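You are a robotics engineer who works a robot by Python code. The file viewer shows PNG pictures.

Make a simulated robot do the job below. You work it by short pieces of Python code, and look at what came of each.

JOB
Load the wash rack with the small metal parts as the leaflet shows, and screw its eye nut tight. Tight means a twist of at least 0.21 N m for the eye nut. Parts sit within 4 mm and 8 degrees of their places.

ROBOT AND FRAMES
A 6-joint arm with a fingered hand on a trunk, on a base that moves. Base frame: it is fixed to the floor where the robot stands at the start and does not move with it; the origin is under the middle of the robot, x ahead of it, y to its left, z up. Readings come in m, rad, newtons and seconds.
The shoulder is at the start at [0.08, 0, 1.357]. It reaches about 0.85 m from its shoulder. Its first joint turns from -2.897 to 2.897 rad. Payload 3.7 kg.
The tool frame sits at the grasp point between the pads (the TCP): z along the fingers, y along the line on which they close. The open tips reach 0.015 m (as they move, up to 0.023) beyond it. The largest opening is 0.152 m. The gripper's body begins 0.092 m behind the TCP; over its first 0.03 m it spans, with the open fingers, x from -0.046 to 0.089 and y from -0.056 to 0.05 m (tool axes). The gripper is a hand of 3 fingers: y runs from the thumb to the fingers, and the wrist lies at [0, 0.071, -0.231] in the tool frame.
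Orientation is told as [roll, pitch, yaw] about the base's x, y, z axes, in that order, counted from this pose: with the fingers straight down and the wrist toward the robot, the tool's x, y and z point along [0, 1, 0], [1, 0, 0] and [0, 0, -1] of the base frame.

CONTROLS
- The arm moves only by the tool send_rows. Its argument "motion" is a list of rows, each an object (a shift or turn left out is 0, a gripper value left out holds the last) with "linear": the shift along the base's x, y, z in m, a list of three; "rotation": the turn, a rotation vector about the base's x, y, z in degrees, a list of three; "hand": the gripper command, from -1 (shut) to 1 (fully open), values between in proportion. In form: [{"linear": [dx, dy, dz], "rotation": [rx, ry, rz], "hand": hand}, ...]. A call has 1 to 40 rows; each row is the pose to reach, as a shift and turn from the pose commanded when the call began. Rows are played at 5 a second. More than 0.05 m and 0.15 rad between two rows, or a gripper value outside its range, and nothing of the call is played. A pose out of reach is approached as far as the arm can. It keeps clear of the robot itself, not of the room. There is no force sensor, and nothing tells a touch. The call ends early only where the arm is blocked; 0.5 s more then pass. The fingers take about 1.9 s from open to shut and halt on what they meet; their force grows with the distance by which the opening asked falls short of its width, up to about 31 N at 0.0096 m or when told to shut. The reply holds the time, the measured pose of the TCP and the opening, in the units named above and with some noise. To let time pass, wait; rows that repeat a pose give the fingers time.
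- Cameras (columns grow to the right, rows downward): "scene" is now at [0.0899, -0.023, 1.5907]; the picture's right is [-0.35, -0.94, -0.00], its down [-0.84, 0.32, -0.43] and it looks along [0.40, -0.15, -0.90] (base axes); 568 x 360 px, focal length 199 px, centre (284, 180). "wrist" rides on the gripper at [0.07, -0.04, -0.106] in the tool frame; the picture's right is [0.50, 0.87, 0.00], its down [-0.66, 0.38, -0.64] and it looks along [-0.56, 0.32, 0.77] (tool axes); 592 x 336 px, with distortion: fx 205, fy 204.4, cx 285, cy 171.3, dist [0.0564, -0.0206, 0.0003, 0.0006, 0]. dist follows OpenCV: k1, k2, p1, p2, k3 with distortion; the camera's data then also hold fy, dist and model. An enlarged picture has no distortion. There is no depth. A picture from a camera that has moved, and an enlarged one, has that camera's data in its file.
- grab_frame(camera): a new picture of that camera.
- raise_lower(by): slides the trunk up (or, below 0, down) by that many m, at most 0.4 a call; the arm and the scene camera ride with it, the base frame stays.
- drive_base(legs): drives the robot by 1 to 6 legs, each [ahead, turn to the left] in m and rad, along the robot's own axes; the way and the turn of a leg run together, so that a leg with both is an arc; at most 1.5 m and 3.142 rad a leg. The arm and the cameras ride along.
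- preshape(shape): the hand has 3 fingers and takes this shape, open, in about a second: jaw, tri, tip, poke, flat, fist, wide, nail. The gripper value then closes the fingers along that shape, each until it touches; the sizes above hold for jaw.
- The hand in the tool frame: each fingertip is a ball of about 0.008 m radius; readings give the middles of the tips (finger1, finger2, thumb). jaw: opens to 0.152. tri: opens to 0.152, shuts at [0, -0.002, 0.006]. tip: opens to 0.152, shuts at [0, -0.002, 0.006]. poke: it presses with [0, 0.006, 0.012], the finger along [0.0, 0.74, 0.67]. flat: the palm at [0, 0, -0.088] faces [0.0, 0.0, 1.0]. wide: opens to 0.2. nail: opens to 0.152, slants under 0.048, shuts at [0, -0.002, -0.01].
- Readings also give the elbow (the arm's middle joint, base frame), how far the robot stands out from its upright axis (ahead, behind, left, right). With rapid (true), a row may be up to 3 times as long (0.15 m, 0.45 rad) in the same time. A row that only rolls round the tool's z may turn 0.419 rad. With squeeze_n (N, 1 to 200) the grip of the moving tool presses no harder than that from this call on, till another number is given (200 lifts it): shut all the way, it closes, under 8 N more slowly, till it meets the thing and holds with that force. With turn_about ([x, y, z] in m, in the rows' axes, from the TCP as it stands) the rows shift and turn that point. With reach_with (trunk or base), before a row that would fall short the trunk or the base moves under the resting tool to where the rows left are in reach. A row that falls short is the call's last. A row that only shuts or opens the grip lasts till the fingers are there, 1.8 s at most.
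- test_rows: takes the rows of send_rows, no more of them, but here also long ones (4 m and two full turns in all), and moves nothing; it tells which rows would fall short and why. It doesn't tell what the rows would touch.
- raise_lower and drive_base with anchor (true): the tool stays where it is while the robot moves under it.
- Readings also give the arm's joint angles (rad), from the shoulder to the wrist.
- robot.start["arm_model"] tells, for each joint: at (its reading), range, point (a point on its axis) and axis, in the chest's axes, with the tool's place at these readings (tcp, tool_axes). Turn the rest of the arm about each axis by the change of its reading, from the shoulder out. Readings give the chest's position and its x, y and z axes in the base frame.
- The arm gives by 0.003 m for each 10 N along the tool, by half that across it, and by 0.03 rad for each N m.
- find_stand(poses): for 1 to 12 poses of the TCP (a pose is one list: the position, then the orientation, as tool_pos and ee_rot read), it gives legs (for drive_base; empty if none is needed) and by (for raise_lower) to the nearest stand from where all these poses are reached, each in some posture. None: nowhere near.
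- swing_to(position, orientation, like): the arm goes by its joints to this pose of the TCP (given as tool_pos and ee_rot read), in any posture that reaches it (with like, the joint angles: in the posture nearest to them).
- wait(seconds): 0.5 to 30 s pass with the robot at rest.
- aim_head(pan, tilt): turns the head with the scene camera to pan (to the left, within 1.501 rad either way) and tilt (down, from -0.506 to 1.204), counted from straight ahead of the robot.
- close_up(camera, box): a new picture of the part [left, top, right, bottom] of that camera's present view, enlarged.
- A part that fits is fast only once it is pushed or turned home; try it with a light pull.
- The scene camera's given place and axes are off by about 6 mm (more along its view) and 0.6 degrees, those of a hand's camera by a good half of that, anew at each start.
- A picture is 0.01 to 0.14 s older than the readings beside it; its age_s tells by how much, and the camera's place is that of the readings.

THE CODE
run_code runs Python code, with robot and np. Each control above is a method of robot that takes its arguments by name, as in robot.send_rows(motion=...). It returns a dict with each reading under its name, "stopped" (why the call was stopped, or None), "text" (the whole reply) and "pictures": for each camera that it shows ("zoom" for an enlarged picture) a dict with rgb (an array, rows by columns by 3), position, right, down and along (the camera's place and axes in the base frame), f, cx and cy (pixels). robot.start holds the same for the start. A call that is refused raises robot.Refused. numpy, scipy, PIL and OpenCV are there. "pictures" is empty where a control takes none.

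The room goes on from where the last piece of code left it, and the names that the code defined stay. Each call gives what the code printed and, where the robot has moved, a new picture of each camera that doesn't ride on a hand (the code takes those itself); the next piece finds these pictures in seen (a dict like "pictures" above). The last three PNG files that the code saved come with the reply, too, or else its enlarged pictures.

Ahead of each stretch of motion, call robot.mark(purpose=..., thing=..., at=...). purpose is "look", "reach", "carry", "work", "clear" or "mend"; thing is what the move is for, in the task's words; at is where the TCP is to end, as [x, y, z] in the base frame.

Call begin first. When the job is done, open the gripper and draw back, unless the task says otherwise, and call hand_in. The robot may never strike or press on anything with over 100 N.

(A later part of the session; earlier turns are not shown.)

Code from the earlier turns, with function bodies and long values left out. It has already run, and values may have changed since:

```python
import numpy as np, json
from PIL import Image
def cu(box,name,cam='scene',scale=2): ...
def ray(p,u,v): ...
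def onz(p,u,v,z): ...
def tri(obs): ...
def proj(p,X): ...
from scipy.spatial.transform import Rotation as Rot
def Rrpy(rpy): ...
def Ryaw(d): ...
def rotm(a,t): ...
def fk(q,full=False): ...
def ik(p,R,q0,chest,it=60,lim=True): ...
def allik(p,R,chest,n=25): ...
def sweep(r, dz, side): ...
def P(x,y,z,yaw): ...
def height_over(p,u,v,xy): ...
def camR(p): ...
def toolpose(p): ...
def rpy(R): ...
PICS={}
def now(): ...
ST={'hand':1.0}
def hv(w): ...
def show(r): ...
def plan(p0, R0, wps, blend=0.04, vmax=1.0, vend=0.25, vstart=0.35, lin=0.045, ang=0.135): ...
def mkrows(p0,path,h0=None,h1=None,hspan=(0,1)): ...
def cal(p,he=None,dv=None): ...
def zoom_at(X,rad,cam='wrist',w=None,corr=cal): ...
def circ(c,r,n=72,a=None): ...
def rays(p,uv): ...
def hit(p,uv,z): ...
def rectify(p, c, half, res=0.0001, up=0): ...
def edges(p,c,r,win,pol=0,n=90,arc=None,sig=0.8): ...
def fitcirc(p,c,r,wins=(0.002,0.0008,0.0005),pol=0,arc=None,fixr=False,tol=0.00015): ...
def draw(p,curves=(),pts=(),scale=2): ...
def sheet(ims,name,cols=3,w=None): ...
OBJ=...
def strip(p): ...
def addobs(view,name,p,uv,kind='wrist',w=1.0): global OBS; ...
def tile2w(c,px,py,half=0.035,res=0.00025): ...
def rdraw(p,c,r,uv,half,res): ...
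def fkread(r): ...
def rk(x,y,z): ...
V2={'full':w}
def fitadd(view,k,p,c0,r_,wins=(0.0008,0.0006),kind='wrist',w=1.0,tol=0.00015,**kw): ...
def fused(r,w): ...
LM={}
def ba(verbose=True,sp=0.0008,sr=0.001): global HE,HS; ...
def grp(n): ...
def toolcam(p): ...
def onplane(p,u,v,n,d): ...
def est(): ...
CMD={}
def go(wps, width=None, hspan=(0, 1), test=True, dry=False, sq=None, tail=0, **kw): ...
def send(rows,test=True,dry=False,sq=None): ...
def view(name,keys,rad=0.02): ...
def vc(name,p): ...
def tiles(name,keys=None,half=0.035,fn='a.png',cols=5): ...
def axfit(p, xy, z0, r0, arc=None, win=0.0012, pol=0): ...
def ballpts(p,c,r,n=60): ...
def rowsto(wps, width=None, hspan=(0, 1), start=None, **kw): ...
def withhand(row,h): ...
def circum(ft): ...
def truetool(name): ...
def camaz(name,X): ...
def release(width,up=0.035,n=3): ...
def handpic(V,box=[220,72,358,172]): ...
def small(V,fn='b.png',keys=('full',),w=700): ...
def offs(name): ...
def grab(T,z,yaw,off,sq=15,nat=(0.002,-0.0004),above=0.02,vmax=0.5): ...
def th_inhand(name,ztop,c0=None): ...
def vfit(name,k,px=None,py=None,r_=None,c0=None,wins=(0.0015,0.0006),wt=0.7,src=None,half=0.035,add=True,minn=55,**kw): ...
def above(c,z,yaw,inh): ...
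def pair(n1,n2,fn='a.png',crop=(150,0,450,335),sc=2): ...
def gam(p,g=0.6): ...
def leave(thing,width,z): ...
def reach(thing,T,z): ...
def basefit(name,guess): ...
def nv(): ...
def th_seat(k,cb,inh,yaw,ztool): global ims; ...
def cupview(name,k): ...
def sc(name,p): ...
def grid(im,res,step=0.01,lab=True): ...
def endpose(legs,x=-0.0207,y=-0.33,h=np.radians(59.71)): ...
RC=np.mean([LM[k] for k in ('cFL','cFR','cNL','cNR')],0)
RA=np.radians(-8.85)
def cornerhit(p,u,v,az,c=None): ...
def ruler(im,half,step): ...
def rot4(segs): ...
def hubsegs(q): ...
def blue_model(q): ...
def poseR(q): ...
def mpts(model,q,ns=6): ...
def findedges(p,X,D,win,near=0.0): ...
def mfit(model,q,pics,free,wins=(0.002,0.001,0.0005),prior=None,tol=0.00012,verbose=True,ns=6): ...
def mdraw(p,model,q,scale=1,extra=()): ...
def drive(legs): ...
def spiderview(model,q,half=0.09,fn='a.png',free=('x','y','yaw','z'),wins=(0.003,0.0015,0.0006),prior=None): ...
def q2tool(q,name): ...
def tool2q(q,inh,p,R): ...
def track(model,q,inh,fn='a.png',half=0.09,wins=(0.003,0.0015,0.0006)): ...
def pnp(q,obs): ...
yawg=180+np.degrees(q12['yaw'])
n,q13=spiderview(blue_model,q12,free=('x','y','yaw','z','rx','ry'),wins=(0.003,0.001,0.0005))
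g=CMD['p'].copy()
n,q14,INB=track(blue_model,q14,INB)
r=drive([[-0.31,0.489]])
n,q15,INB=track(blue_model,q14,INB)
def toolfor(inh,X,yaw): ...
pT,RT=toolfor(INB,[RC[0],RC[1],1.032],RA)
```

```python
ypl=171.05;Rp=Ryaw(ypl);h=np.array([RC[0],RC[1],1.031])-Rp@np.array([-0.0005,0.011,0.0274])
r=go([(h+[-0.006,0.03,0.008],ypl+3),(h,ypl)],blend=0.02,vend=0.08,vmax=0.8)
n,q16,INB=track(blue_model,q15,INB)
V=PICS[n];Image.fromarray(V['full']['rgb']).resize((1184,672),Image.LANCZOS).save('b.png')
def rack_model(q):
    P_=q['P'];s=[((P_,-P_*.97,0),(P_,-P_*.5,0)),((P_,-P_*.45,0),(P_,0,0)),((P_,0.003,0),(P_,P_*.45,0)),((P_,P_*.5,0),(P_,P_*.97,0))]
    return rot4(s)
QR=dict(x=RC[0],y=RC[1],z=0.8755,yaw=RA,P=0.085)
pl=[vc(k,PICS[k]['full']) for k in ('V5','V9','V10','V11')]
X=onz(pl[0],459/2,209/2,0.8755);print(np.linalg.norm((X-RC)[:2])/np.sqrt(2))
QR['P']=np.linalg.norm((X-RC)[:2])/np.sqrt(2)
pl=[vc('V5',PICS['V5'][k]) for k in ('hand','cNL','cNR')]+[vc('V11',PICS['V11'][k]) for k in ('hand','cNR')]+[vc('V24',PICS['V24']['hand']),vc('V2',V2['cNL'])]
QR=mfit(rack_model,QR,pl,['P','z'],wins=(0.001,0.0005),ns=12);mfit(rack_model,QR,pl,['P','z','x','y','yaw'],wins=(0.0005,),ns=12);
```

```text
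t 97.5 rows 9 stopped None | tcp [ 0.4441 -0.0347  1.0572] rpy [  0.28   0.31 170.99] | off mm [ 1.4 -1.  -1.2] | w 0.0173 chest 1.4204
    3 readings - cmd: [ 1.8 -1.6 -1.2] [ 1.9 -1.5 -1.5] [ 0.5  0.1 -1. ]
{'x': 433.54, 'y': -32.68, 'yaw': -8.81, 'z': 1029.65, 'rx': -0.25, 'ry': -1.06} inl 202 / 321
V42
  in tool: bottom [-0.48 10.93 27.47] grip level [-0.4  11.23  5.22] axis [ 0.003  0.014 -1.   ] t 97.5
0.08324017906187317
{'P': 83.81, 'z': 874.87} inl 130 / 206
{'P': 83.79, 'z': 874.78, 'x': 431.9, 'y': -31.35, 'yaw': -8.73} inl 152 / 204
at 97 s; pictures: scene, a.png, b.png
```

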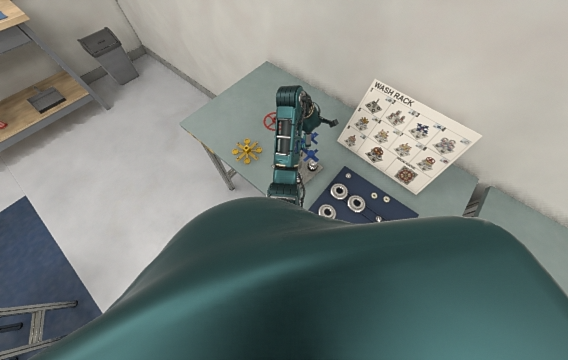

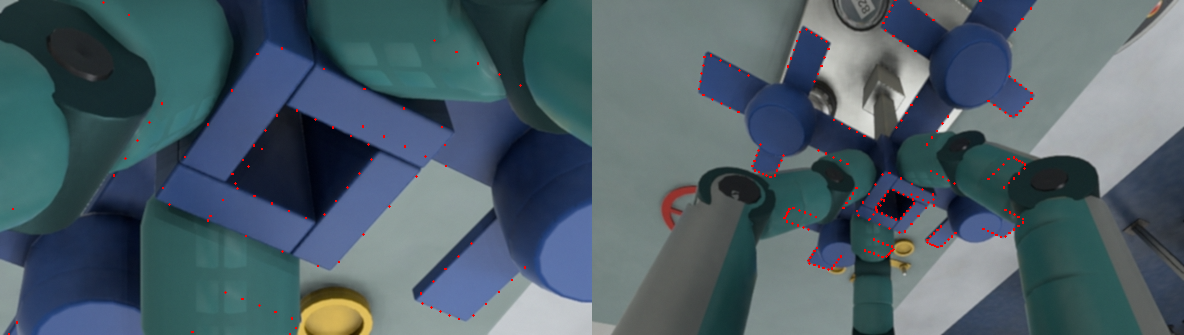

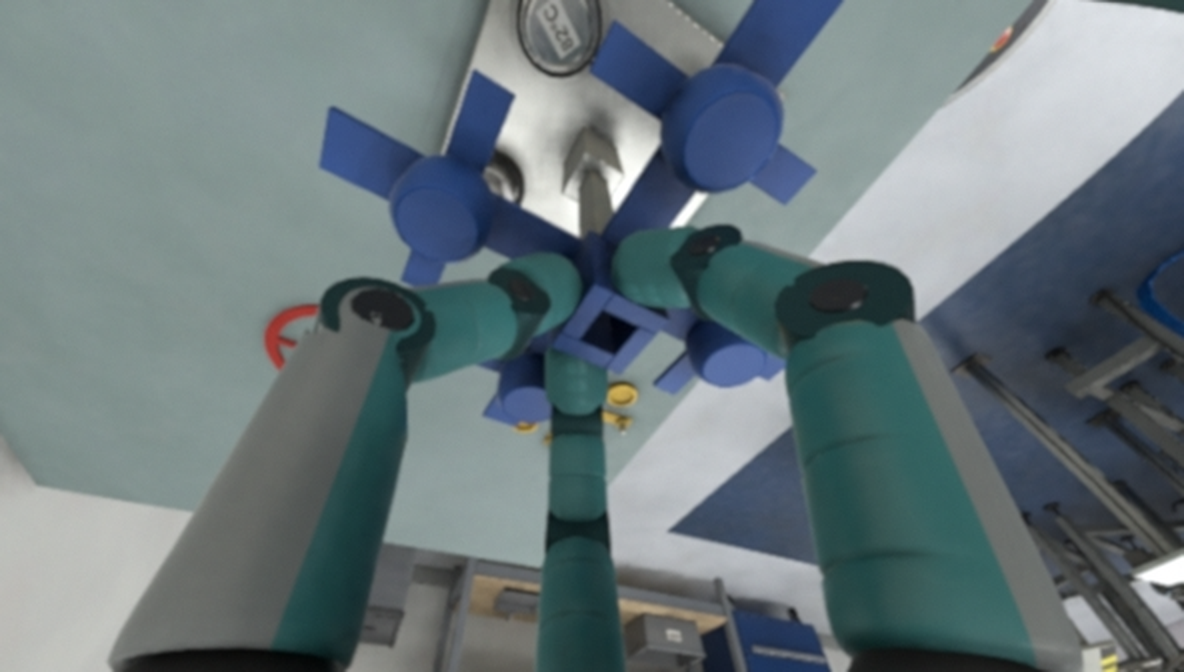

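```python
def rack2(q):
    B,HB,pw,HP=q['B'],q['HB'],q['pw'],q['HP']
    s=[((B,-B*.85,HB),(B,B*.85,HB)),((B,B,0.004),(B,B,HB-0.003)),((pw,pw,HB+0.004),(pw,pw,HB+0.04)),((pw,pw,HB+0.04),(pw,pw,HP-0.002))]
    return rack_model(q)+rot4(s)
QR.update(B=0.0127,HB=0.054,pw=0.006,HP=0.131,x=RC[0],y=RC[1]+0.0001,yaw=np.radians(-8.8))
V['post']=zoom_at([RC[0],RC[1],0.93],0.03,w=V['full']);V['plate']=zoom_at([RC[0],RC[1],0.88],0.085,w=V['full'])
pr=[vc(n,V['post']),vc(n,V['plate'])]
qr=mfit(rack2,QR,pr,['x','y','B','HB'],wins=(0.0015,0.0008,0.0004),ns=8)
sheet([mdraw(p,rack2,qr) for p in pr],'a.png',cols=2)
print('rack-spider mm',(qr['x']-q16['x'])*1000,(qr['y']-q16['y'])*1000)
```

```text
{'x': 432.12, 'y': -31.2, 'B': 12.62, 'HB': 55.56} inl 111 / 219
rack-spider mm -1.418349395940155 1.4834299471923642
at 97 s; pictures: a.png
```

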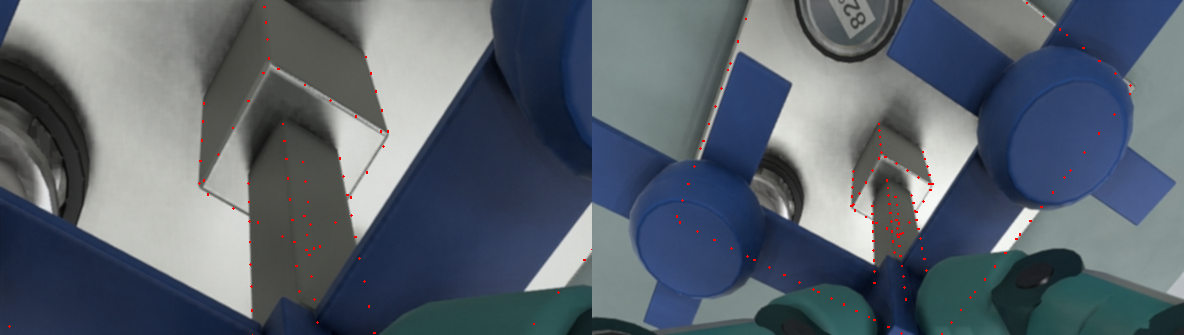

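```python
QR.update(B=0.0126,HB=0.0556)
def relview(model,q,inh,fn='a.png',half=0.09,zpost=0.93):
    n,q2,inh2=track(model,q,inh,half=half,fn=fn,wins=(0.002,0.001,0.0005));V=PICS[n]
    V['post']=zoom_at([RC[0],RC[1],zpost],0.03,w=V['full']);V['plate']=zoom_at([RC[0],RC[1],0.88],0.085,w=V['full'])
    pr=[vc(n,V['post']),vc(n,V['plate'])]
    qr=mfit(rack2,QR,pr,['x','y'],wins=(0.0015,0.0008,0.0004),ns=8)
    sheet([mdraw(vc(n,V['all']),model,q2),mdraw(pr[0],rack2,qr)],fn,cols=2)
    d=np.array([qr['x']-q2['x'],qr['y']-q2['y'],0]);print('rack-part mm',(d*1000).round(2),'yaw err',round(np.degrees(q2['yaw']-QR['yaw']),2))
    return n,q2,inh2,d
g=CMD['p']+[-0.001,0.0011,0];g2=g.copy();g2[2]+=1.0125-q16['z']-0.0007
r=send(rowsto([(g+[0,0,-0.003],ypl),(g2,ypl)],blend=0.002,vmax=0.12,vstart=0.06,vend=0.06))
n,q17,INB,d=relview(blue_model,q16,INB)
```

```text
t 99.0 rows 5 stopped None | tcp [ 0.4413 -0.034   1.0402] rpy [  0.32   0.31 171.02] | off mm [-0.4 -1.4 -0.3] | w 0.0173 chest 1.4204
    3 readings - cmd: [ 0.3 -2.8 -1.7] [-1.1 -1.   0.2] [-0.4 -0.3  0.5]
{'x': 430.71, 'y': -32.0, 'yaw': -8.73, 'z': 1012.69, 'rx': -0.25, 'ry': -1.09} inl 196 / 322
V43
  in tool: bottom [-0.49 10.91 27.47] grip level [-0.4  11.23  5.22] axis [ 0.004  0.014 -1.   ] t 99.0
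{'x': 431.74, 'y': -31.54} inl 107 / 216
rack-part mm [1.03 0.45 0.  ] yaw err 0.07
at 99 s; pictures: scene, a.png
```

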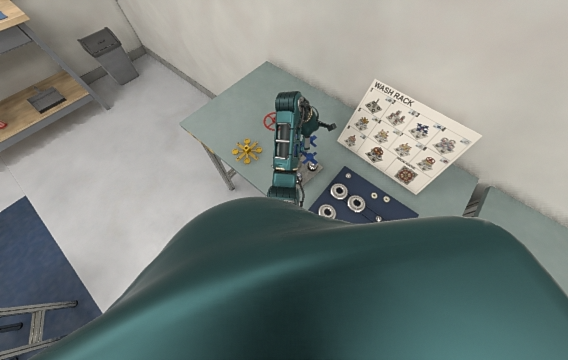

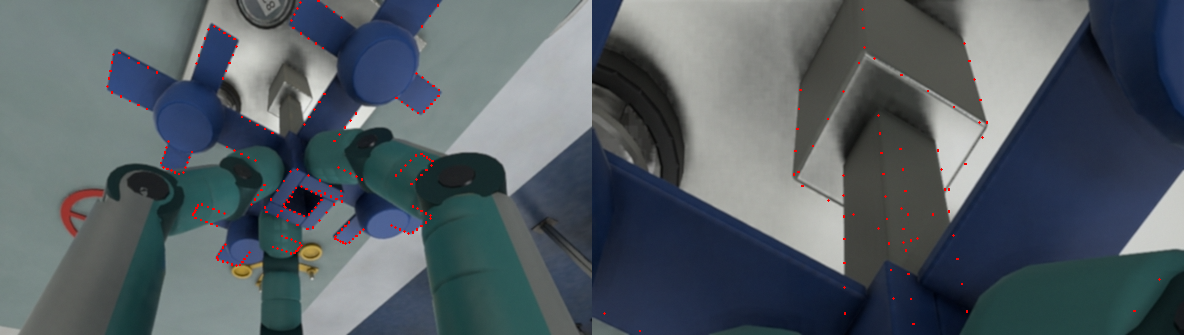

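```python
g=CMD['p']+[0.0006,0.0003,0]
r=send(rowsto([(g+[0,0,-0.003],ypl),(g+[0,0,-0.018],ypl)],blend=0.002,vmax=0.1,vstart=0.06,vend=0.08))
n,q18,INB,d=relview(blue_model,q17,INB)
```

```text
t 100.5 rows 5 stopped None | tcp [ 0.4417 -0.0335  1.0227] rpy [  0.33   0.26 171.03] | off mm [-0.6 -1.1  0.1] | w 0.0173 chest 1.4204
    3 readings - cmd: [-0.5 -1.6  0.5] [ 0.1 -1.4  0.2] [-1.4 -0.4 -0.4]
{'x': 431.11, 'y': -31.4, 'yaw': -8.74, 'z': 995.17, 'rx': -0.2, 'ry': -1.11} inl 207 / 323
V44
  in tool: bottom [-0.54 10.92 27.46] grip level [-0.42 11.25  5.21] axis [ 0.005  0.015 -1.   ] t 100.5
{'x': 431.68, 'y': -31.24} inl 95 / 219
rack-part mm [0.57 0.16 0.  ] yaw err 0.06
at 100 s; pictures: scene, a.png
```

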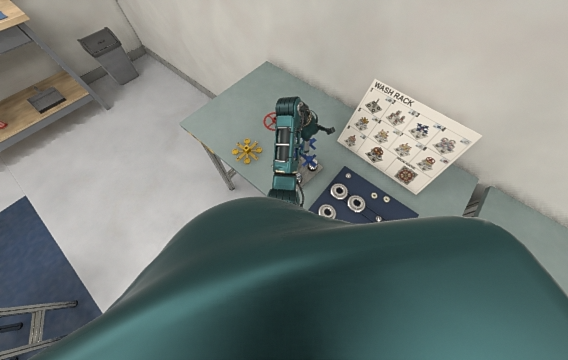

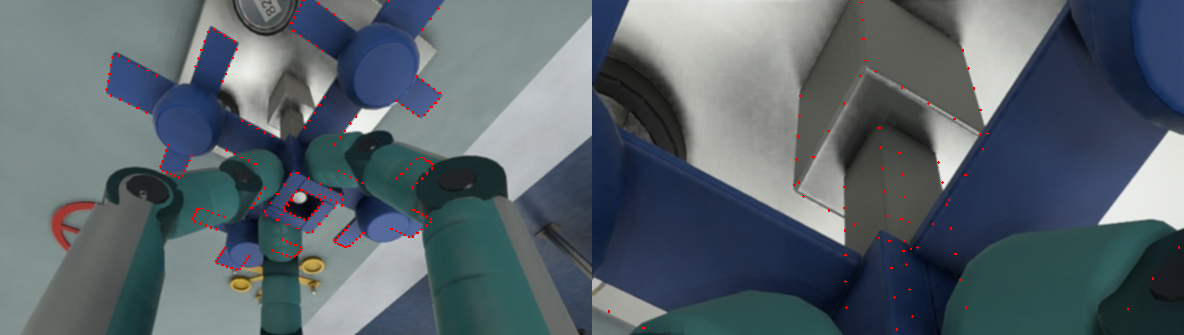

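```python
g=CMD['p']+[0.0002,0.0001,0];g[2]+=0.9305-q18['z']-0.0003
r=send(rowsto([(g,ypl)],vmax=0.2,vstart=0.12,vend=0.07))
n,q19,INB=track(blue_model,q18,INB);print(r['fingertips'])
```

```text
t 102.8 rows 9 stopped None | tcp [ 0.443  -0.0332  0.9571] rpy [  0.34   0.29 171.  ] | off mm [ 0.5 -0.9 -0.4] | w 0.0173 chest 1.4204
    3 readings - cmd: [ 0.8 -1.  -0.6] [ 0.6 -1.1 -0.2] [ 0.  -0.7 -0.6]
{'x': 432.29, 'y': -31.18, 'yaw': -8.74, 'z': 929.65, 'rx': -0.23, 'ry': -0.85} inl 143 / 285
V45
  in tool: bottom [-0.43 11.01 27.44] grip level [-0.34 11.24  5.19] axis [ 0.004  0.01  -1.   ] t 102.8
[[0.0178, 0.0097, 0.0055], [-0.0194, 0.0106, 0.0053], [-0.0007, -0.008, 0.005]]
at 103 s; pictures: scene, a.png
```

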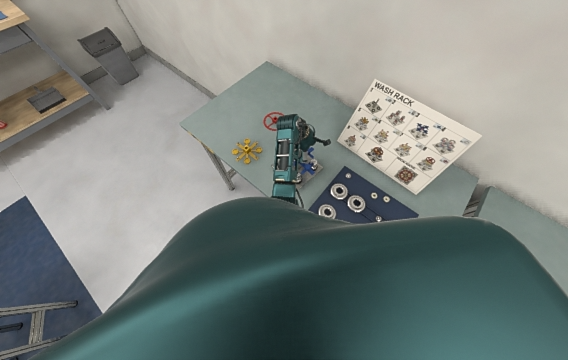

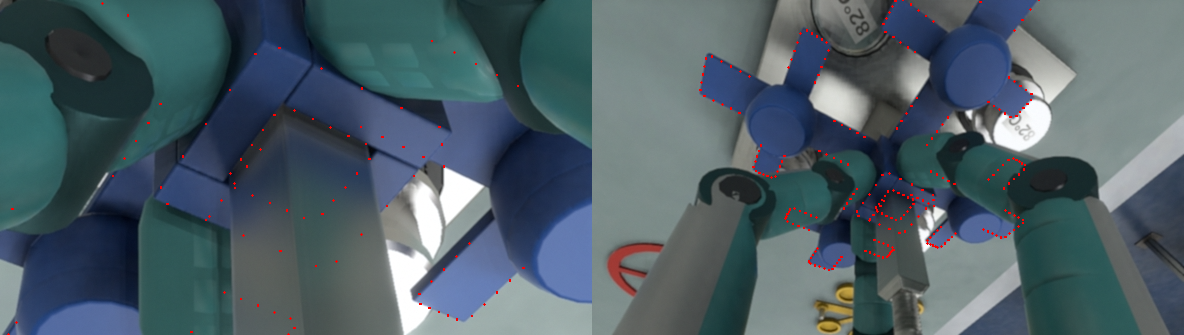

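```python
a=leave('blue spider',0.039,1.04)
n,QBs=spiderview(blue_model,q19,free=('x','y','yaw','z','rx','ry'),wins=(0.0015,0.0008,0.0005),fn='b.png');NBS=n
p1=vc('V21',PICS['V21']['d2']);p2=vc('V7',PICS['V7']['d3']);p3=vc('V4',PICS['V4']['d1'])
for p_,k in ((p1,'d2'),(p2,'d3'),(p3,'d1')):
    c=LM[k];d_=p_['position']-c;a_=np.arctan2(d_[1],d_[0])
    print(k,c,'top',np.round(axfit(p_,c,c[2],.0229),4),'rim far',np.round(axfit(p_,c,c[2]-.008,.0335,arc=(a_+1.6,a_+4.7),win=0.002),4),'rim near',np.round(axfit(p_,c,c[2]-.008,.0335,arc=(a_-1.5,a_+1.5),win=0.002),4))
sheet([draw(gam(p1,0.8),[],scale=1),draw(gam(p3,0.8),[],scale=1),PICS['V21']['d4']['rgb'],PICS['V3']['d2']['rgb']],'a.png',cols=2)
```

```text
t 104.3 rows 1 stopped None | tcp [ 0.442  -0.0332  0.9571] rpy [  0.31   0.24 171.06] | off mm [-0.5 -0.9 -0.5] | w 0.0403 chest 1.4204
    3 readings - cmd: [ 0.5 -0.7 -0.4] [-0.9 -1.8 -0.7] [-1.2 -0.3 -0.4]
{'x': 431.11, 'y': -30.45, 'yaw': -8.84, 'z': 929.35, 'rx': 0.1, 'ry': 0.07} inl 158 / 291
V46
d2 [ 0.44196523 -0.3306911   0.88930858] top [8.893e-01 2.290e-02 7.900e+01] rim far [ 0.8785  0.0363 27.    ] rim near [8.827e-01 3.500e-02 3.900e+01]
d3 [ 0.43787635 -0.50047591  0.88930858] top [8.893e-01 2.300e-02 5.900e+01] rim far [8.817e-01 3.520e-02 6.400e+01] rim near [8.824e-01 3.500e-02 5.500e+01]
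d1 [ 0.44414461 -0.24587366  0.88930858] top [8.893e-01 2.300e-02 8.400e+01] rim far [8.893e-01 2.300e-02 7.500e+01] rim near [8.825e-01 3.490e-02 6.400e+01]
at 104 s; pictures: scene, b.png, a.png
```

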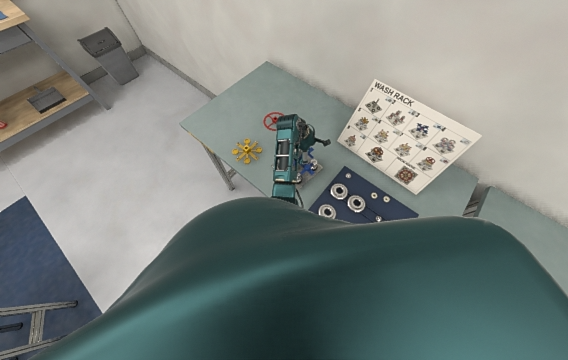

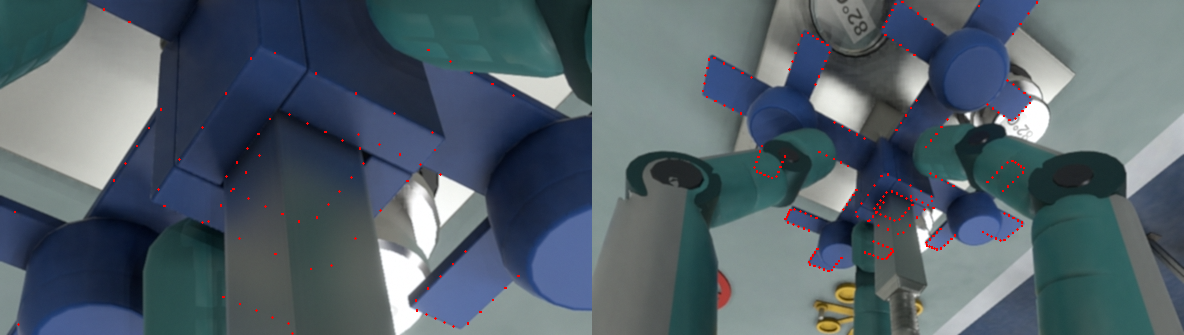

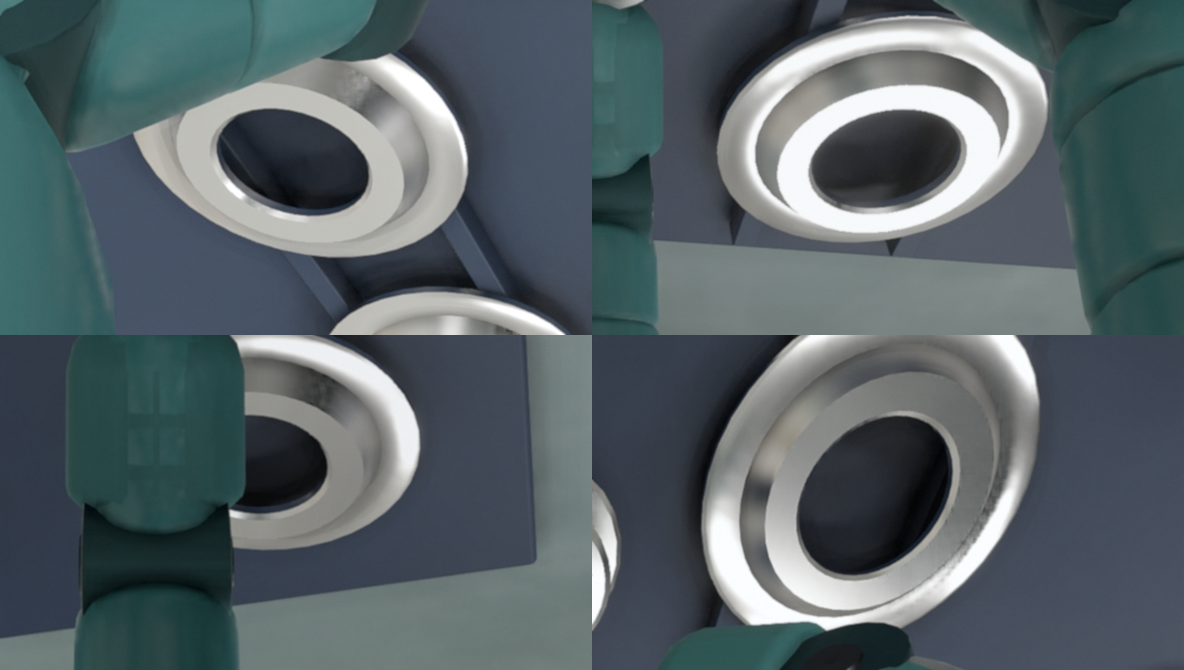

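```python
PEG={k:np.array([RC[0]+0.0561*np.cos(np.radians(al-8.8)),RC[1]+0.0561*np.sin(np.radians(al-8.8)),0.9325]) for k,al in (('E',0),('N',90),('W',180),('S',270))}
T=LM['d1'];reach('disc',T,0.887);a=CMD['p'].copy()
r=go([([a[0]-0.008,a[1]+0.001,1.048],171),([0.44,-0.12,1.045],163),([T[0],T[1]+0.005,0.94],150),([T[0],T[1],0.915],150)],blend=[0.012,0.05,0.02],vend=0.1,width=0.084,hspan=(0.2,0.85))
n=nv();V=view(n,['d1','d2','d4','cap1']);ims=[]
for k in ('d1','cap1'):
    if k in V:vfit(n,k)
ba(False);print(offs(n),list(V))
p_=vc(n,V['d1']);c=LM['d1'];a_=camaz(n,c)
print('rim',np.round(axfit(p_,c,0.8824,.035,win=0.001),4),'cone foot',np.round(axfit(p_,c,0.8835,.028,arc=(a_-1.5,a_+1.5),win=0.0015),4),'hole',np.round(axfit(p_,c,0.8885,.0155,win=0.001),4))
V['rim']=zoom_at(c+0.03*np.array([np.cos(a_),np.sin(a_),-0.2]),0.005,w=V['full'])
sheet([V['full']['rgb'],gam(V['d1'],0.8)['rgb'],gam(V['rim'],0.6)['rgb']]+([V['d4']['rgb']] if 'd4' in V else []),'a.png',cols=2)
```

```text
t 106.8 rows 11 stopped None | tcp [ 0.4429 -0.2479  0.9145] rpy [  0.57   0.34 150.16] | off mm [-1.3 -2.  -0.5] | w 0.0834 chest 1.4204
    3 readings - cmd: [-1.8 -2.7 -0.5] [-0.9 -1.3 -0.8] [-1.  -1.9 -0.2]
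V47 d1 [ 0.4438 -0.2453  0.8893] d mm [-0.4  0.6] dia 46.12 69 
V47 cap1 [ 0.5375 -0.237   0.8833] d mm [-0.4  0.6] dia 5.3 53 REJECT
cost 34.6 HE mm [-1.55  4.85  8.23] deg [-0.087 -0.218  0.033] sd [0.46 1.77 2.08] [0.058 0.061 0.058] | in tool [-8.57  3.16  3.19]
[-0.00094923 -0.00235961 -0.00070926] ['full', 'd1', 'd4', 'cap1']
rim [8.827e-01 3.500e-02 6.800e+01] cone foot [8.831e-01 2.690e-02 7.600e+01] hole [8.877e-01 1.580e-02 7.300e+01]
at 107 s; pictures: scene, a.png
```

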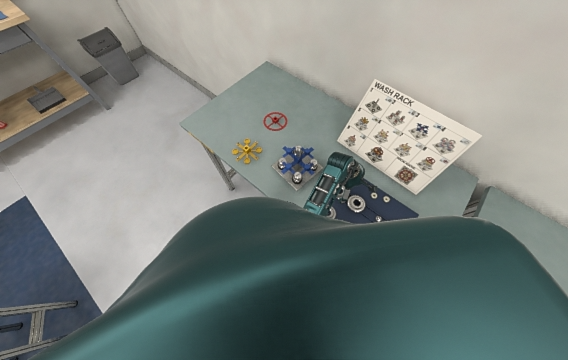

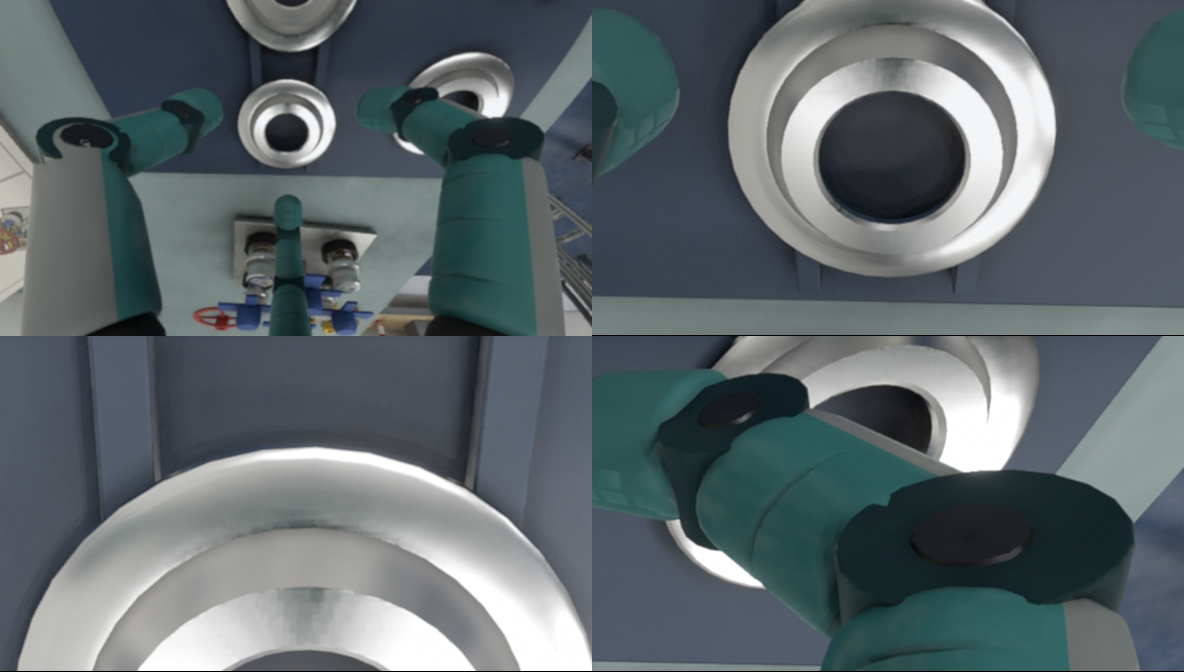

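```python
CMD['R']=Rot.from_rotvec(np.radians([0.3,0.24,0.03])).as_matrix()@CMD['R']
OFF=np.array([-0.0003,-0.0013,-0.0005])
g=np.array([c[0],c[1],0.8862])-OFF
r=send(rowsto([(g+[0,0,0.012],150),(g,150)],blend=0.006,vmax=0.25,vend=0.06));print(r['fingertips'],r['chest axes'][2])
n=nv();V=view(n,['d1','d2']);ims=[];vfit(n,'d1');vfit(n,'d2');ba(False);print(offs(n),truetool(n)[0])
small(V,'a.png',keys=('full','d1'),w=592)
```

```text
t 107.9 rows 4 stopped None | tcp [ 0.4449 -0.2459  0.8858] rpy [  0.54   0.32 150.11] | off mm [ 0.5 -1.3 -0.9] | w 0.0834 chest 1.4204
    3 readings - cmd: [ 0.5 -1.9  0.4] [ 1.1 -1.4 -2.1] [-0.1 -0.5 -0.9]
[[0.0435, 0.0249, 0.0052], [-0.0431, 0.0249, 0.0058], [-0.0004, -0.0502, 0.0063]] [0.0001, 0.0, 1.0]
V48 d1 [ 0.4441 -0.2454  0.8893] d mm [-0.   0.5] dia 46.13 78 
Traceback (most recent call last):
  File "code79", line 6, in <module>
    n=nv();V=view(n,['d1','d2']);ims=[];vfit(n,'d1');vfit(n,'d2');ba(False);print(offs(n),truetool(n)[0])
                                                     ~~~~^^^^^^^^
  File "code36", line 4, in vfit
    p=PICS[name][src or k];pc=vc(name,p);base=LM.get(k,OBJ.get(k))
      ~~~~~~~~~~^^^^^^^^^^
KeyError: 'd2'
at 108 s; pictures: scene, 527_zoom.png
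```

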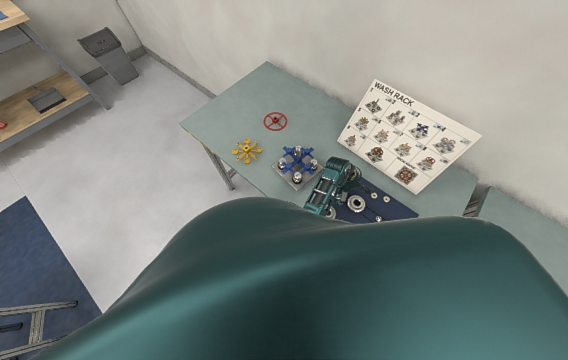

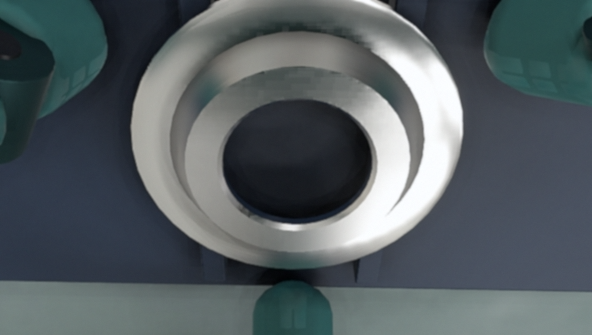

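```python
g=CMD['p']+[-0.0004,0,-0.003]
r=send(rowsto([(g,150)],vmax=0.05,vstart=0.04,vend=0.04));print(r['fingertips'],r['chest axes'][2])
n=nv();V=view(n,['d1','cap1']);ims=[];vfit(n,'d1');ba(False);print(offs(n),truetool(n)[0])
z=robot.close_up(camera='wrist',box=[150,60,430,215])['pictures']['zoom'];Image.fromarray(gam(z,0.7)['rgb']).resize((1184,670),Image.BICUBIC).save('a.png')
```

```text
t 108.5 rows 2 stopped None | tcp [ 0.4428 -0.2449  0.8842] rpy [  0.52   0.36 150.19] | off mm [-1.2 -0.3  0.5] | w 0.0834 chest 1.4204
    3 readings - cmd: [-0.7 -0.3  0.6] [-1.4  0.2  0.5] [-1.6 -0.7  0.4]
[[0.0435, 0.0249, 0.0052], [-0.0431, 0.0249, 0.0058], [-0.0004, -0.0502, 0.0063]] [-0.0001, 0.0, 1.0]
V49 d1 [ 0.4434 -0.2447  0.8893] d mm [-0.7  1.2] dia 45.88 80 
cost 35.6 HE mm [-1.52  4.76  8.25] deg [-0.09  -0.217  0.037] sd [0.45 1.76 2.08] [0.058 0.061 0.058] | in tool [-8.51  3.16  3.26]
[-6.12507764e-04 -9.74913735e-04  2.11743423e-06] [ 0.44339661 -0.24554508  0.88370212]
at 109 s; pictures: scene, a.png
```

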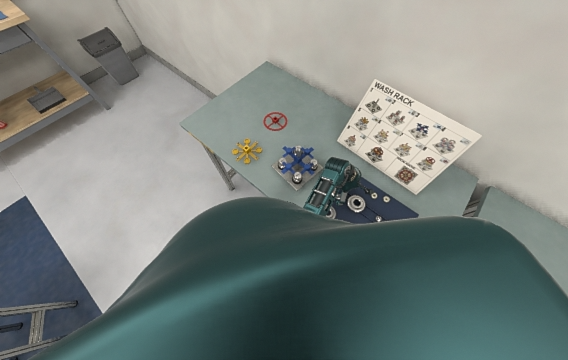

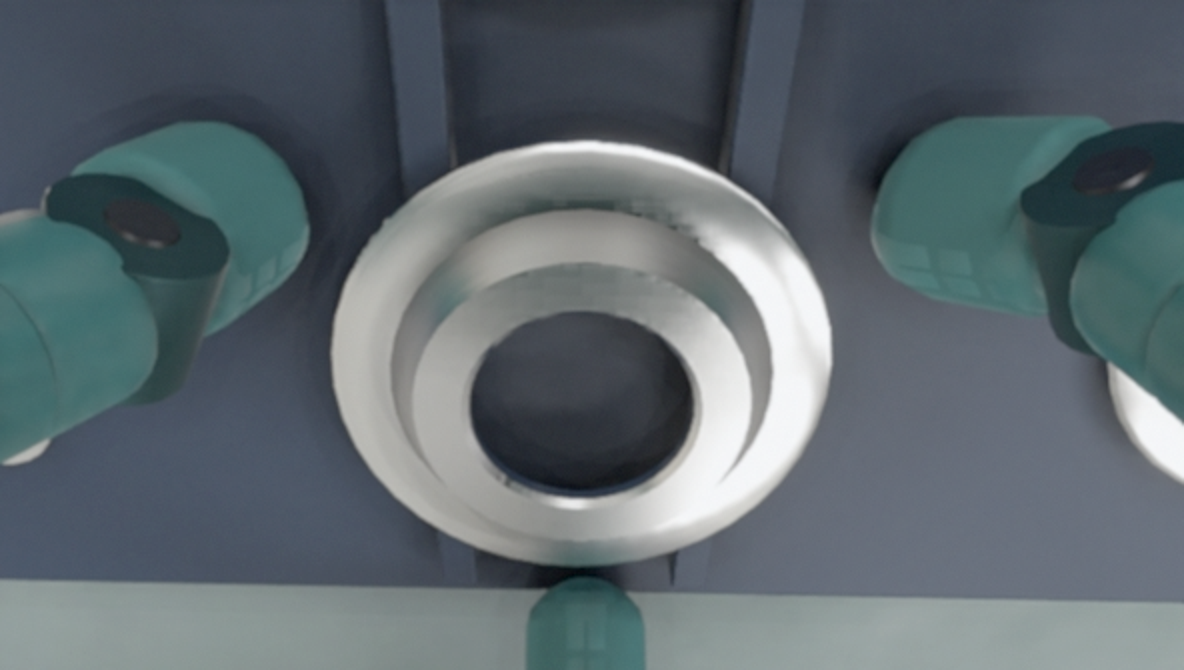

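```python
def matm(q): return [((0,-0.003,0),(0,-0.05,0)),((-0.003,0,0),(-0.05,0,0))]
pm=[vc(k,PICS[k]['cap1']) for k in ('V1','V3','V4','V2')]+[vc(n,V['cap1']),vc('V47',PICS['V47']['cap1'])]
print(LM['cap1'],LM['d1'],LM['ring3'])
for z_ in (0.869,0.873):
    sheet([ruler(rectify(p_,[0.568,-0.212,z_],0.02,0.0002),0.02,0.002) for p_ in pm[:4]],'a.png' if z_<0.87 else 'b.png',cols=4)
```

```text
[ 0.5377509  -0.2375531   0.88328346] [ 0.44402725 -0.24586223  0.8893104 ] [ 0.32700766 -0.33247244  0.87847362]
at 109 s; pictures: a.png, b.png
```

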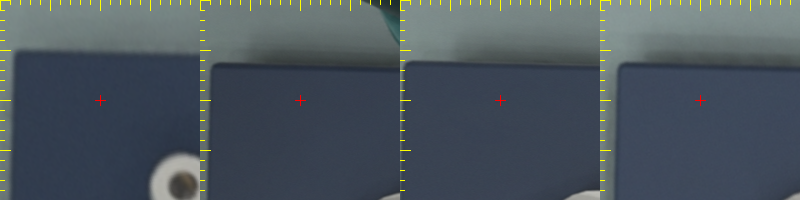

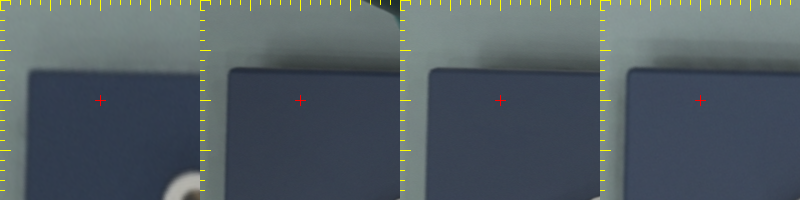

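```python
r=send([{'linear':[0,0,0],'rotation':[0,0,0],'hand':-1.0}],sq=15);print(r['fingertips'],circum(r['fingertips']))
def ringsegs(r,z,n=16,a0=0,a1=2*np.pi):
    a=np.linspace(a0,a1,n,endpoint=False);h=0.0012
    return [((r*np.cos(t)+h*np.sin(t),r*np.sin(t)-h*np.cos(t),z),(r*np.cos(t)-h*np.sin(t),r*np.sin(t)+h*np.cos(t),z)) for t in a]
def disc_model(q): return ringsegs(0.03495,0.003,36)+ringsegs(0.02295,0.0096,24)+ringsegs(0.0269,0.0034,24)
def discview(q,fn='a.png',free=('x','y','z','rx','ry'),wins=(0.0015,0.0008,0.0004),n=None):
    if n is None:
        n=nv();V=view(n,[]);V['all']=zoom_at([q['x'],q['y'],q['z']+0.005],0.036,w=V['full'])
    pc=vc(n,PICS[n]['all']);q2=mfit(disc_model,q,[pc],list(free),wins=wins,ns=2)
    im=draw(pc,[mpts(disc_model,q2,1)[0]],scale=1);im.save(fn);return n,q2,im
QD=dict(x=c[0],y=c[1],z=0.8797,yaw=0,rx=0,ry=0)
n,qd,_=discview(QD,wins=(0.003,0.0015,0.0008,0.0004));IND=q2tool(qd,n);print(IND[0]*1000)
```

```text
t 109.8 rows 1 stopped None | tcp [ 0.443  -0.2454  0.8839] rpy [  0.36   0.31 150.16] | off mm [-1.  -0.9  0.2] | w 0.0644 chest 1.4204
    3 readings - cmd: [-0.2 -2.5  0.5] [-1.4  0.2  0. ] [-1.4 -0.2  0.1]
[[0.0348, 0.0198, 0.0063], [-0.0367, 0.0203, 0.0047], [-0.0003, -0.0377, 0.0057]] (array([-0.00107457,  0.00223596]), np.float64(0.03994346805483082))
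{'x': 441.42, 'y': -243.97, 'z': 879.87, 'rx': 0.01, 'ry': -0.58} inl 133 / 146
[-0.51007372  2.12213924  4.02322951]
at 110 s; pictures: scene, a.png
```

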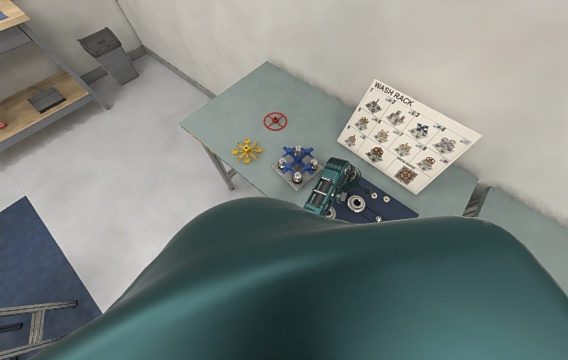

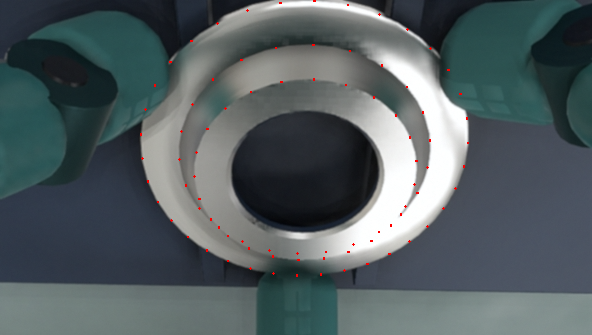

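```python
def dtrack(q,inh,fn='a.png'):
    p,R=est();n,q2,im=discview(tool2q(q,inh,p,R),fn=fn,wins=(0.003,0.0015,0.0008,0.0004));i2=q2tool(q2,n);print('  in tool',(i2[0]*1000).round(2),'axis',i2[1][:,2].round(3));return n,q2,i2
robot.mark(purpose='carry',thing='disc',at=[float(PEG['S'][0]),float(PEG['S'][1]),0.942])
g=CMD['p']+[0,0,0.022]
r=send(rowsto([(g,150)],vmax=0.18,vstart=0.1,vend=0.15));print(r['fingertips'])
n,qd,IND=dtrack(qd,IND)
```

```text
t 111.6 rows 4 stopped None | tcp [ 0.4435 -0.2457  0.9037] rpy [  0.49   0.41 150.18] | off mm [-0.5 -1.1 -2. ] | w 0.0639 chest 1.4204
    3 readings - cmd: [-0.8 -1.9 -2.2] [ 0.3 -0.9 -2.4] [-1.  -0.5 -1.3]
[[0.0348, 0.0198, 0.0063], [-0.0364, 0.0211, 0.0054], [-0.0003, -0.0377, 0.0057]]
{'x': 441.98, 'y': -244.2, 'z': 900.04, 'rx': -0.42, 'ry': -0.26} inl 126 / 142
  in tool [-0.57  2.08  3.67] axis [ 0.004  0.    -1.   ]
at 112 s; pictures: scene, a.png
```

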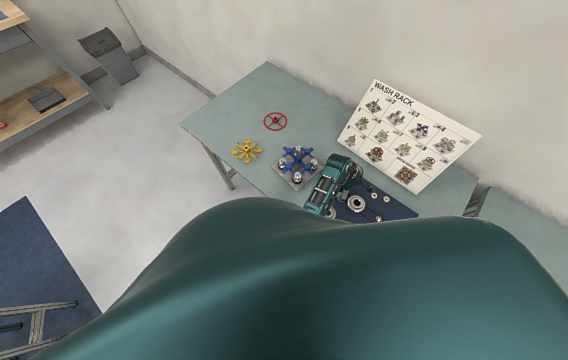

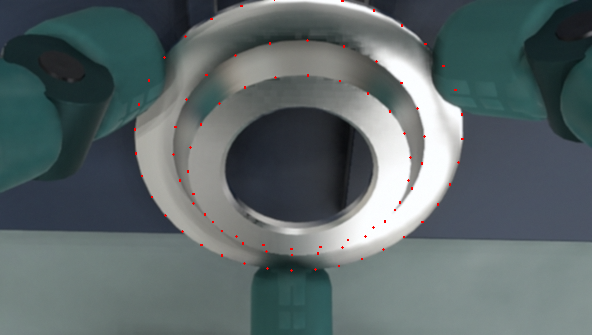

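```python
QBS=dict(QBs);QBS.update(x=RC[0]-0.0003,y=RC[1]+0.0004,z=0.9294,rx=0,ry=0,yaw=np.radians(-8.8))
def pegview(k,qd,inh,fn='a.png'):
    n,q2,i2=dtrack(qd,inh,fn=fn);V=PICS[n];pc=vc(n,V['all'])
    V['sp']=zoom_at([RC[0],RC[1],0.94],0.095,w=V['full']) or V['full']
    ps=[vc(n,V['sp']),pc] if 'dist' not in V['sp'] else [pc]
    qb=mfit(blue_pegs,QBS,ps,['x','y'],wins=(0.002,0.001,0.0005),ns=3)
    pg=np.array([qb['x'],qb['y'],0])+PEG[k]-[RC[0],RC[1],0]
    d=np.array([pg[0]-q2['x'],pg[1]-q2['y'],0]);print('peg-disc mm',(d*1000).round(2),'disc bottom over seat',round((q2['z']-0.9325)*1000,1))
    sheet([draw(pc,[mpts(disc_model,q2,1)[0],circ([pg[0],pg[1],0.948],0.0108,24)],scale=1),draw(ps[0],[mpts(blue_pegs,qb,3)[0]],scale=1)],fn,cols=2)
    return n,q2,i2,d
def blue_pegs(q):
    s=[(np.array(a)+[q['rp'],0,0],np.array(b)+[q['rp'],0,0]) for a,b in ringsegs(0.0108,0.0188,10)]
    return blue_model(q)+rot4(s)
def over(X,z,yaw,inh): return np.array([X[0],X[1],z])-Ryaw(yaw)@inh-OFF
h=over(PEG['S'],0.9535,192,IND[0]);a=CMD['p'].copy()
r=go([(a+[0,0.01,0.06],158),(h+[0,-0.02,0.008],192),(h,192)],blend=[0.035,0.015],vend=0.08)
if r: n,qd,IND,d=pegview('S',qd,IND)
```

```text
t 113.9 rows 9 stopped None | tcp [ 0.4254 -0.0857  0.956 ] rpy [   0.6     0.42 -168.1 ] | off mm [-0.4  0.1 -1.7] | w 0.0639 chest 1.4204
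    3 readings - cmd: [-0.7 -0.3 -1.4] [-0.2  0.8 -2.4] [-0.3 -0.1 -1.3]
{'x': 423.24, 'y': -85.45, 'z': 952.14, 'rx': -0.2, 'ry': -0.35} inl 116 / 140
  in tool [-0.69  2.09  3.82] axis [ 0.006 -0.002 -1.   ]
{'x': 430.91, 'y': -30.8} inl 85 / 281
peg-disc mm [-0.92 -0.79  0.  ] disc bottom over seat 19.6
at 114 s; pictures: scene, a.png
```

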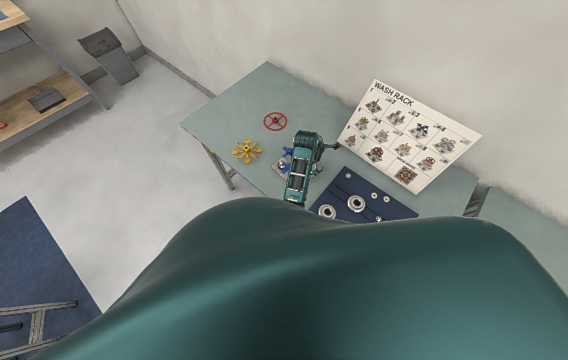

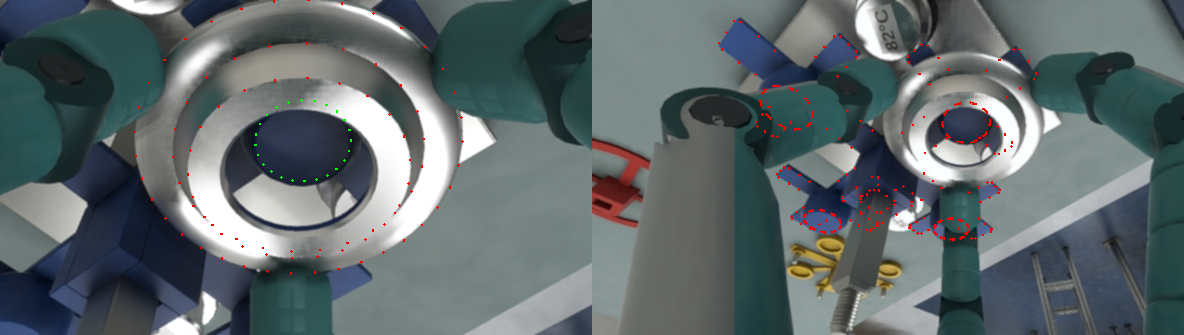

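```python
def disc_set(d,qd,yaw,gap,k,width=0.078):
    g=CMD['p']+d*0.8;g2=g.copy();g2[2]+=0.9325+gap-qd['z']-0.0005
    send(rowsto([(g+[0,0,-0.003],yaw),(g2,yaw)],blend=0.002,vmax=0.12,vstart=0.07,vend=0.07))
    leave('disc',width,0.99)
    q=dict(QD);q.update(x=PEG[k][0],y=PEG[k][1],z=0.9325)
    n,q2,_=discview(q,wins=(0.003,0.0015,0.0008,0.0004));print('disc-peg mm',((np.array([q2['x'],q2['y'],q2['z']])-PEG[k])*1000).round(1));return q2
DS={};DS['S']=disc_set(d,qd,192,0.0055,'S')
```

```text
t 115.2 rows 4 stopped None | tcp [ 0.4251 -0.0874  0.9417] rpy [   0.61    0.42 -168.16] | off mm [ 0.  -1.  -1.4] | w 0.0639 chest 1.4204
    3 readings - cmd: [ 0.7 -1.4 -1.7] [ 0.  -0.5 -1.8] [-0.7 -1.1 -0.6]
t 116.3 rows 1 stopped None | tcp [ 0.4253 -0.0875  0.9414] rpy [   0.61    0.43 -168.15] | off mm [ 0.2 -1.1 -1.6] | w 0.0783 chest 1.4204
    3 readings - cmd: [ 1.  -1.5 -1.8] [ 0.2 -0.6 -1.9] [-0.6 -1.1 -1.1]
{'x': 423.64, 'y': -86.23, 'z': 931.32, 'rx': -0.1, 'ry': -0.16} inl 120 / 151
disc-peg mm [ 0.3  0.7 -1.2]
at 116 s; pictures: scene, a.png
```

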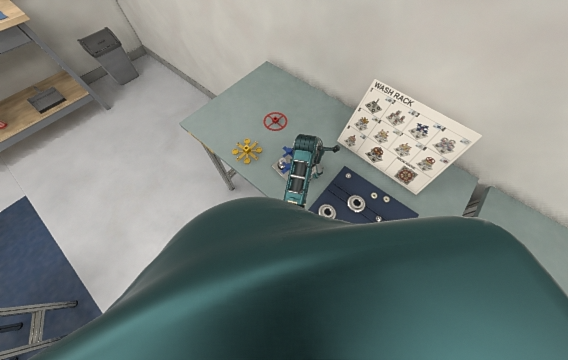

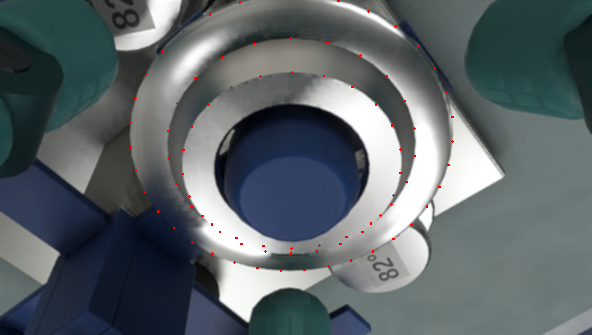

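```python
OFF=np.array([-0.0003,-0.0010,-0.0013]);SEAT=0.9313
def disc_hover(k,yaw,via,blend,others=()):
    global ims
    T=LM.get(k,OBJ.get(k));reach('disc',T,0.8837)
    h=np.array([T[0],T[1],0.912])-OFF
    r=go(via+[(h+[0,0.004,0.025],yaw),(h,yaw)],blend=blend+[0.018],vend=0.1,width=0.084,hspan=(0.3,0.85))
    if r is None:return
    q=dict(QD);q.update(x=T[0],y=T[1]);n,q2,im=discview(q,wins=(0.004,0.002,0.0008,0.0004))
    sheet([PICS[n]['full']['rgb'],im],'a.png',cols=2);print('moved mm',((np.array([q2['x'],q2['y']])-T[:2])*1000).round(1));return q2
a=CMD['p'].copy()
qd=disc_hover('d2',150,[(a+[0,0,0.035],192),([0.43,-0.16,0.975],185)],[0.02,0.04])
```

```text
t 118.6 rows 10 stopped None | tcp [ 0.4423 -0.3314  0.9096] rpy [  0.34   0.47 149.93] | off mm [ 0.2 -1.7 -3.7] | w 0.0823 chest 1.4186
    3 readings - cmd: [ 0.8 -2.8 -3.3] [-0.1 -1.8 -3.6] [-0.2 -0.6 -4.2]
{'x': 442.02, 'y': -330.94, 'z': 878.59, 'rx': 0.2, 'ry': -0.17} inl 141 / 155
moved mm [ 0.2 -0.3]
at 119 s; pictures: scene, a.png
```

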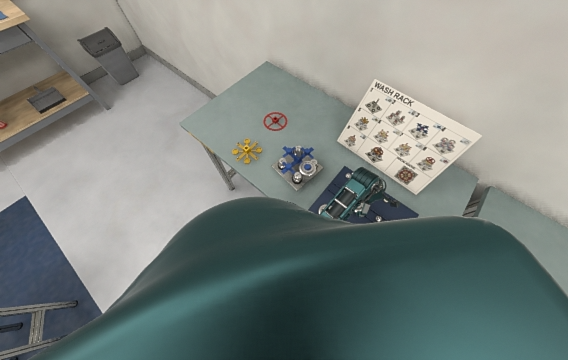

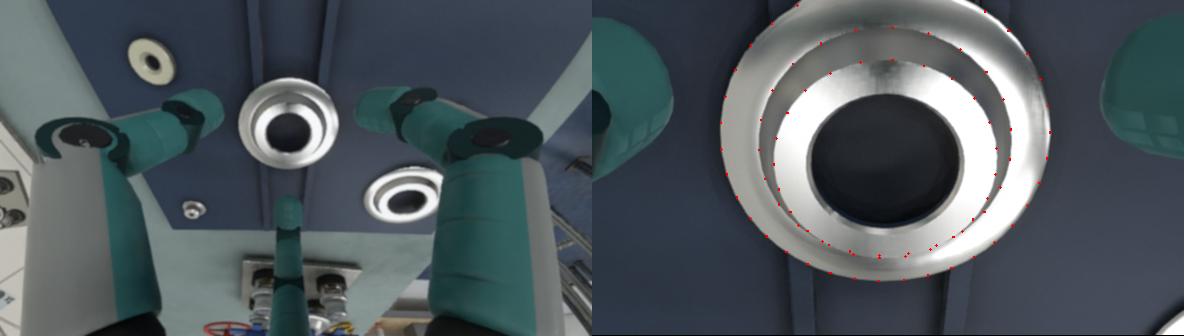

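```python
OFF0=OFF.copy();CH0=1.4204
def offnow():
    global OFF
    OFF=OFF0+[0,0,ST['last']['chest position'][2]-CH0];return OFF
def disc_grab(qd,yaw,z=0.8838,lift=0.022):
    g=np.array([qd['x'],qd['y'],z])-offnow()
    rows=rowsto([(g+[0,0,0.012],yaw),(g,yaw)],blend=0.006,vmax=0.25,vend=0.06);rows.append(withhand(rows[-1],-1))
    r=send(rows,sq=15);print(r['fingertips'],circum(r['fingertips']))
    q=dict(qd);n,q2,_=discview(q,wins=(0.003,0.0015,0.0008,0.0004));inh=q2tool(q2,n);print(inh[0]*1000)
    return q2,inh,circum(r['fingertips'])[1]
qd,IND,rr=disc_grab(qd,150)
if 0.0385<rr<0.0425 and 0.002<IND[0][2]<0.0065:
    robot.mark(purpose='carry',thing='disc',at=[float(PEG['N'][0]),float(PEG['N'][1]),0.942])
    a=CMD['p'].copy();h=over(PEG['N'],0.9545,160,IND[0])
    r=go([(a+[0,0,0.05],150),([0.44,-0.14,1.045],158),([h[0],h[1]+0.002,1.05],160),([h[0],h[1],0.99],160),(h,160)],blend=[0.03,0.05,0.018,0.01],vend=0.08,vstart=0.15)
    if r: n,qd,IND,d=pegview('N',qd,IND);small(PICS[n],'b.png',w=592)
```

```text
t 121.0 rows 5 stopped None | tcp [ 0.4423 -0.3308  0.8845] rpy [  0.44   0.61 149.96] | off mm [ 0.  -0.8 -2.4] | w 0.0644 chest 1.4186
    3 readings - cmd: [ 0.2 -1.  -1.6] [-0.2 -0.5 -2.4] [ 0.  -1.1 -3.3]
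[[0.0344, 0.021, 0.0061], [-0.0358, 0.0195, 0.0059], [-0.0008, -0.0394, 0.0059]] (array([-0.00028346,  0.00075592]), np.float64(0.040159245737604106))
{'x': 441.33, 'y': -330.17, 'z': 879.4, 'rx': 0.65, 'ry': -0.04} inl 134 / 152
[-0.0656808   1.22785675  5.04719662]
t 124.3 rows 15 stopped None | tcp [0.4414 0.0237 0.9611] rpy [  0.29   0.39 159.92] | off mm [-0.6 -0.8 -1.6] | w 0.0 chest 1.4186
    3 readings - cmd: [-0.3 -1.1 -0. ] [-1.1 -0.9 -1.7] [-0.3 -0.2 -2.9]
{'x': 439.47, 'y': 24.79, 'z': 957.67, 'rx': -3.29, 'ry': 11.88} inl 34 / 59
  in tool [-0.42  2.18  3.4 ] axis [-0.12  -0.18  -0.976]
{'x': 430.8, 'y': -30.63} inl 54 / 192
peg-disc mm [-0.08  0.02  0.  ] disc bottom over seat 25.2
at 124 s; pictures: scene, a.png, b.png
```

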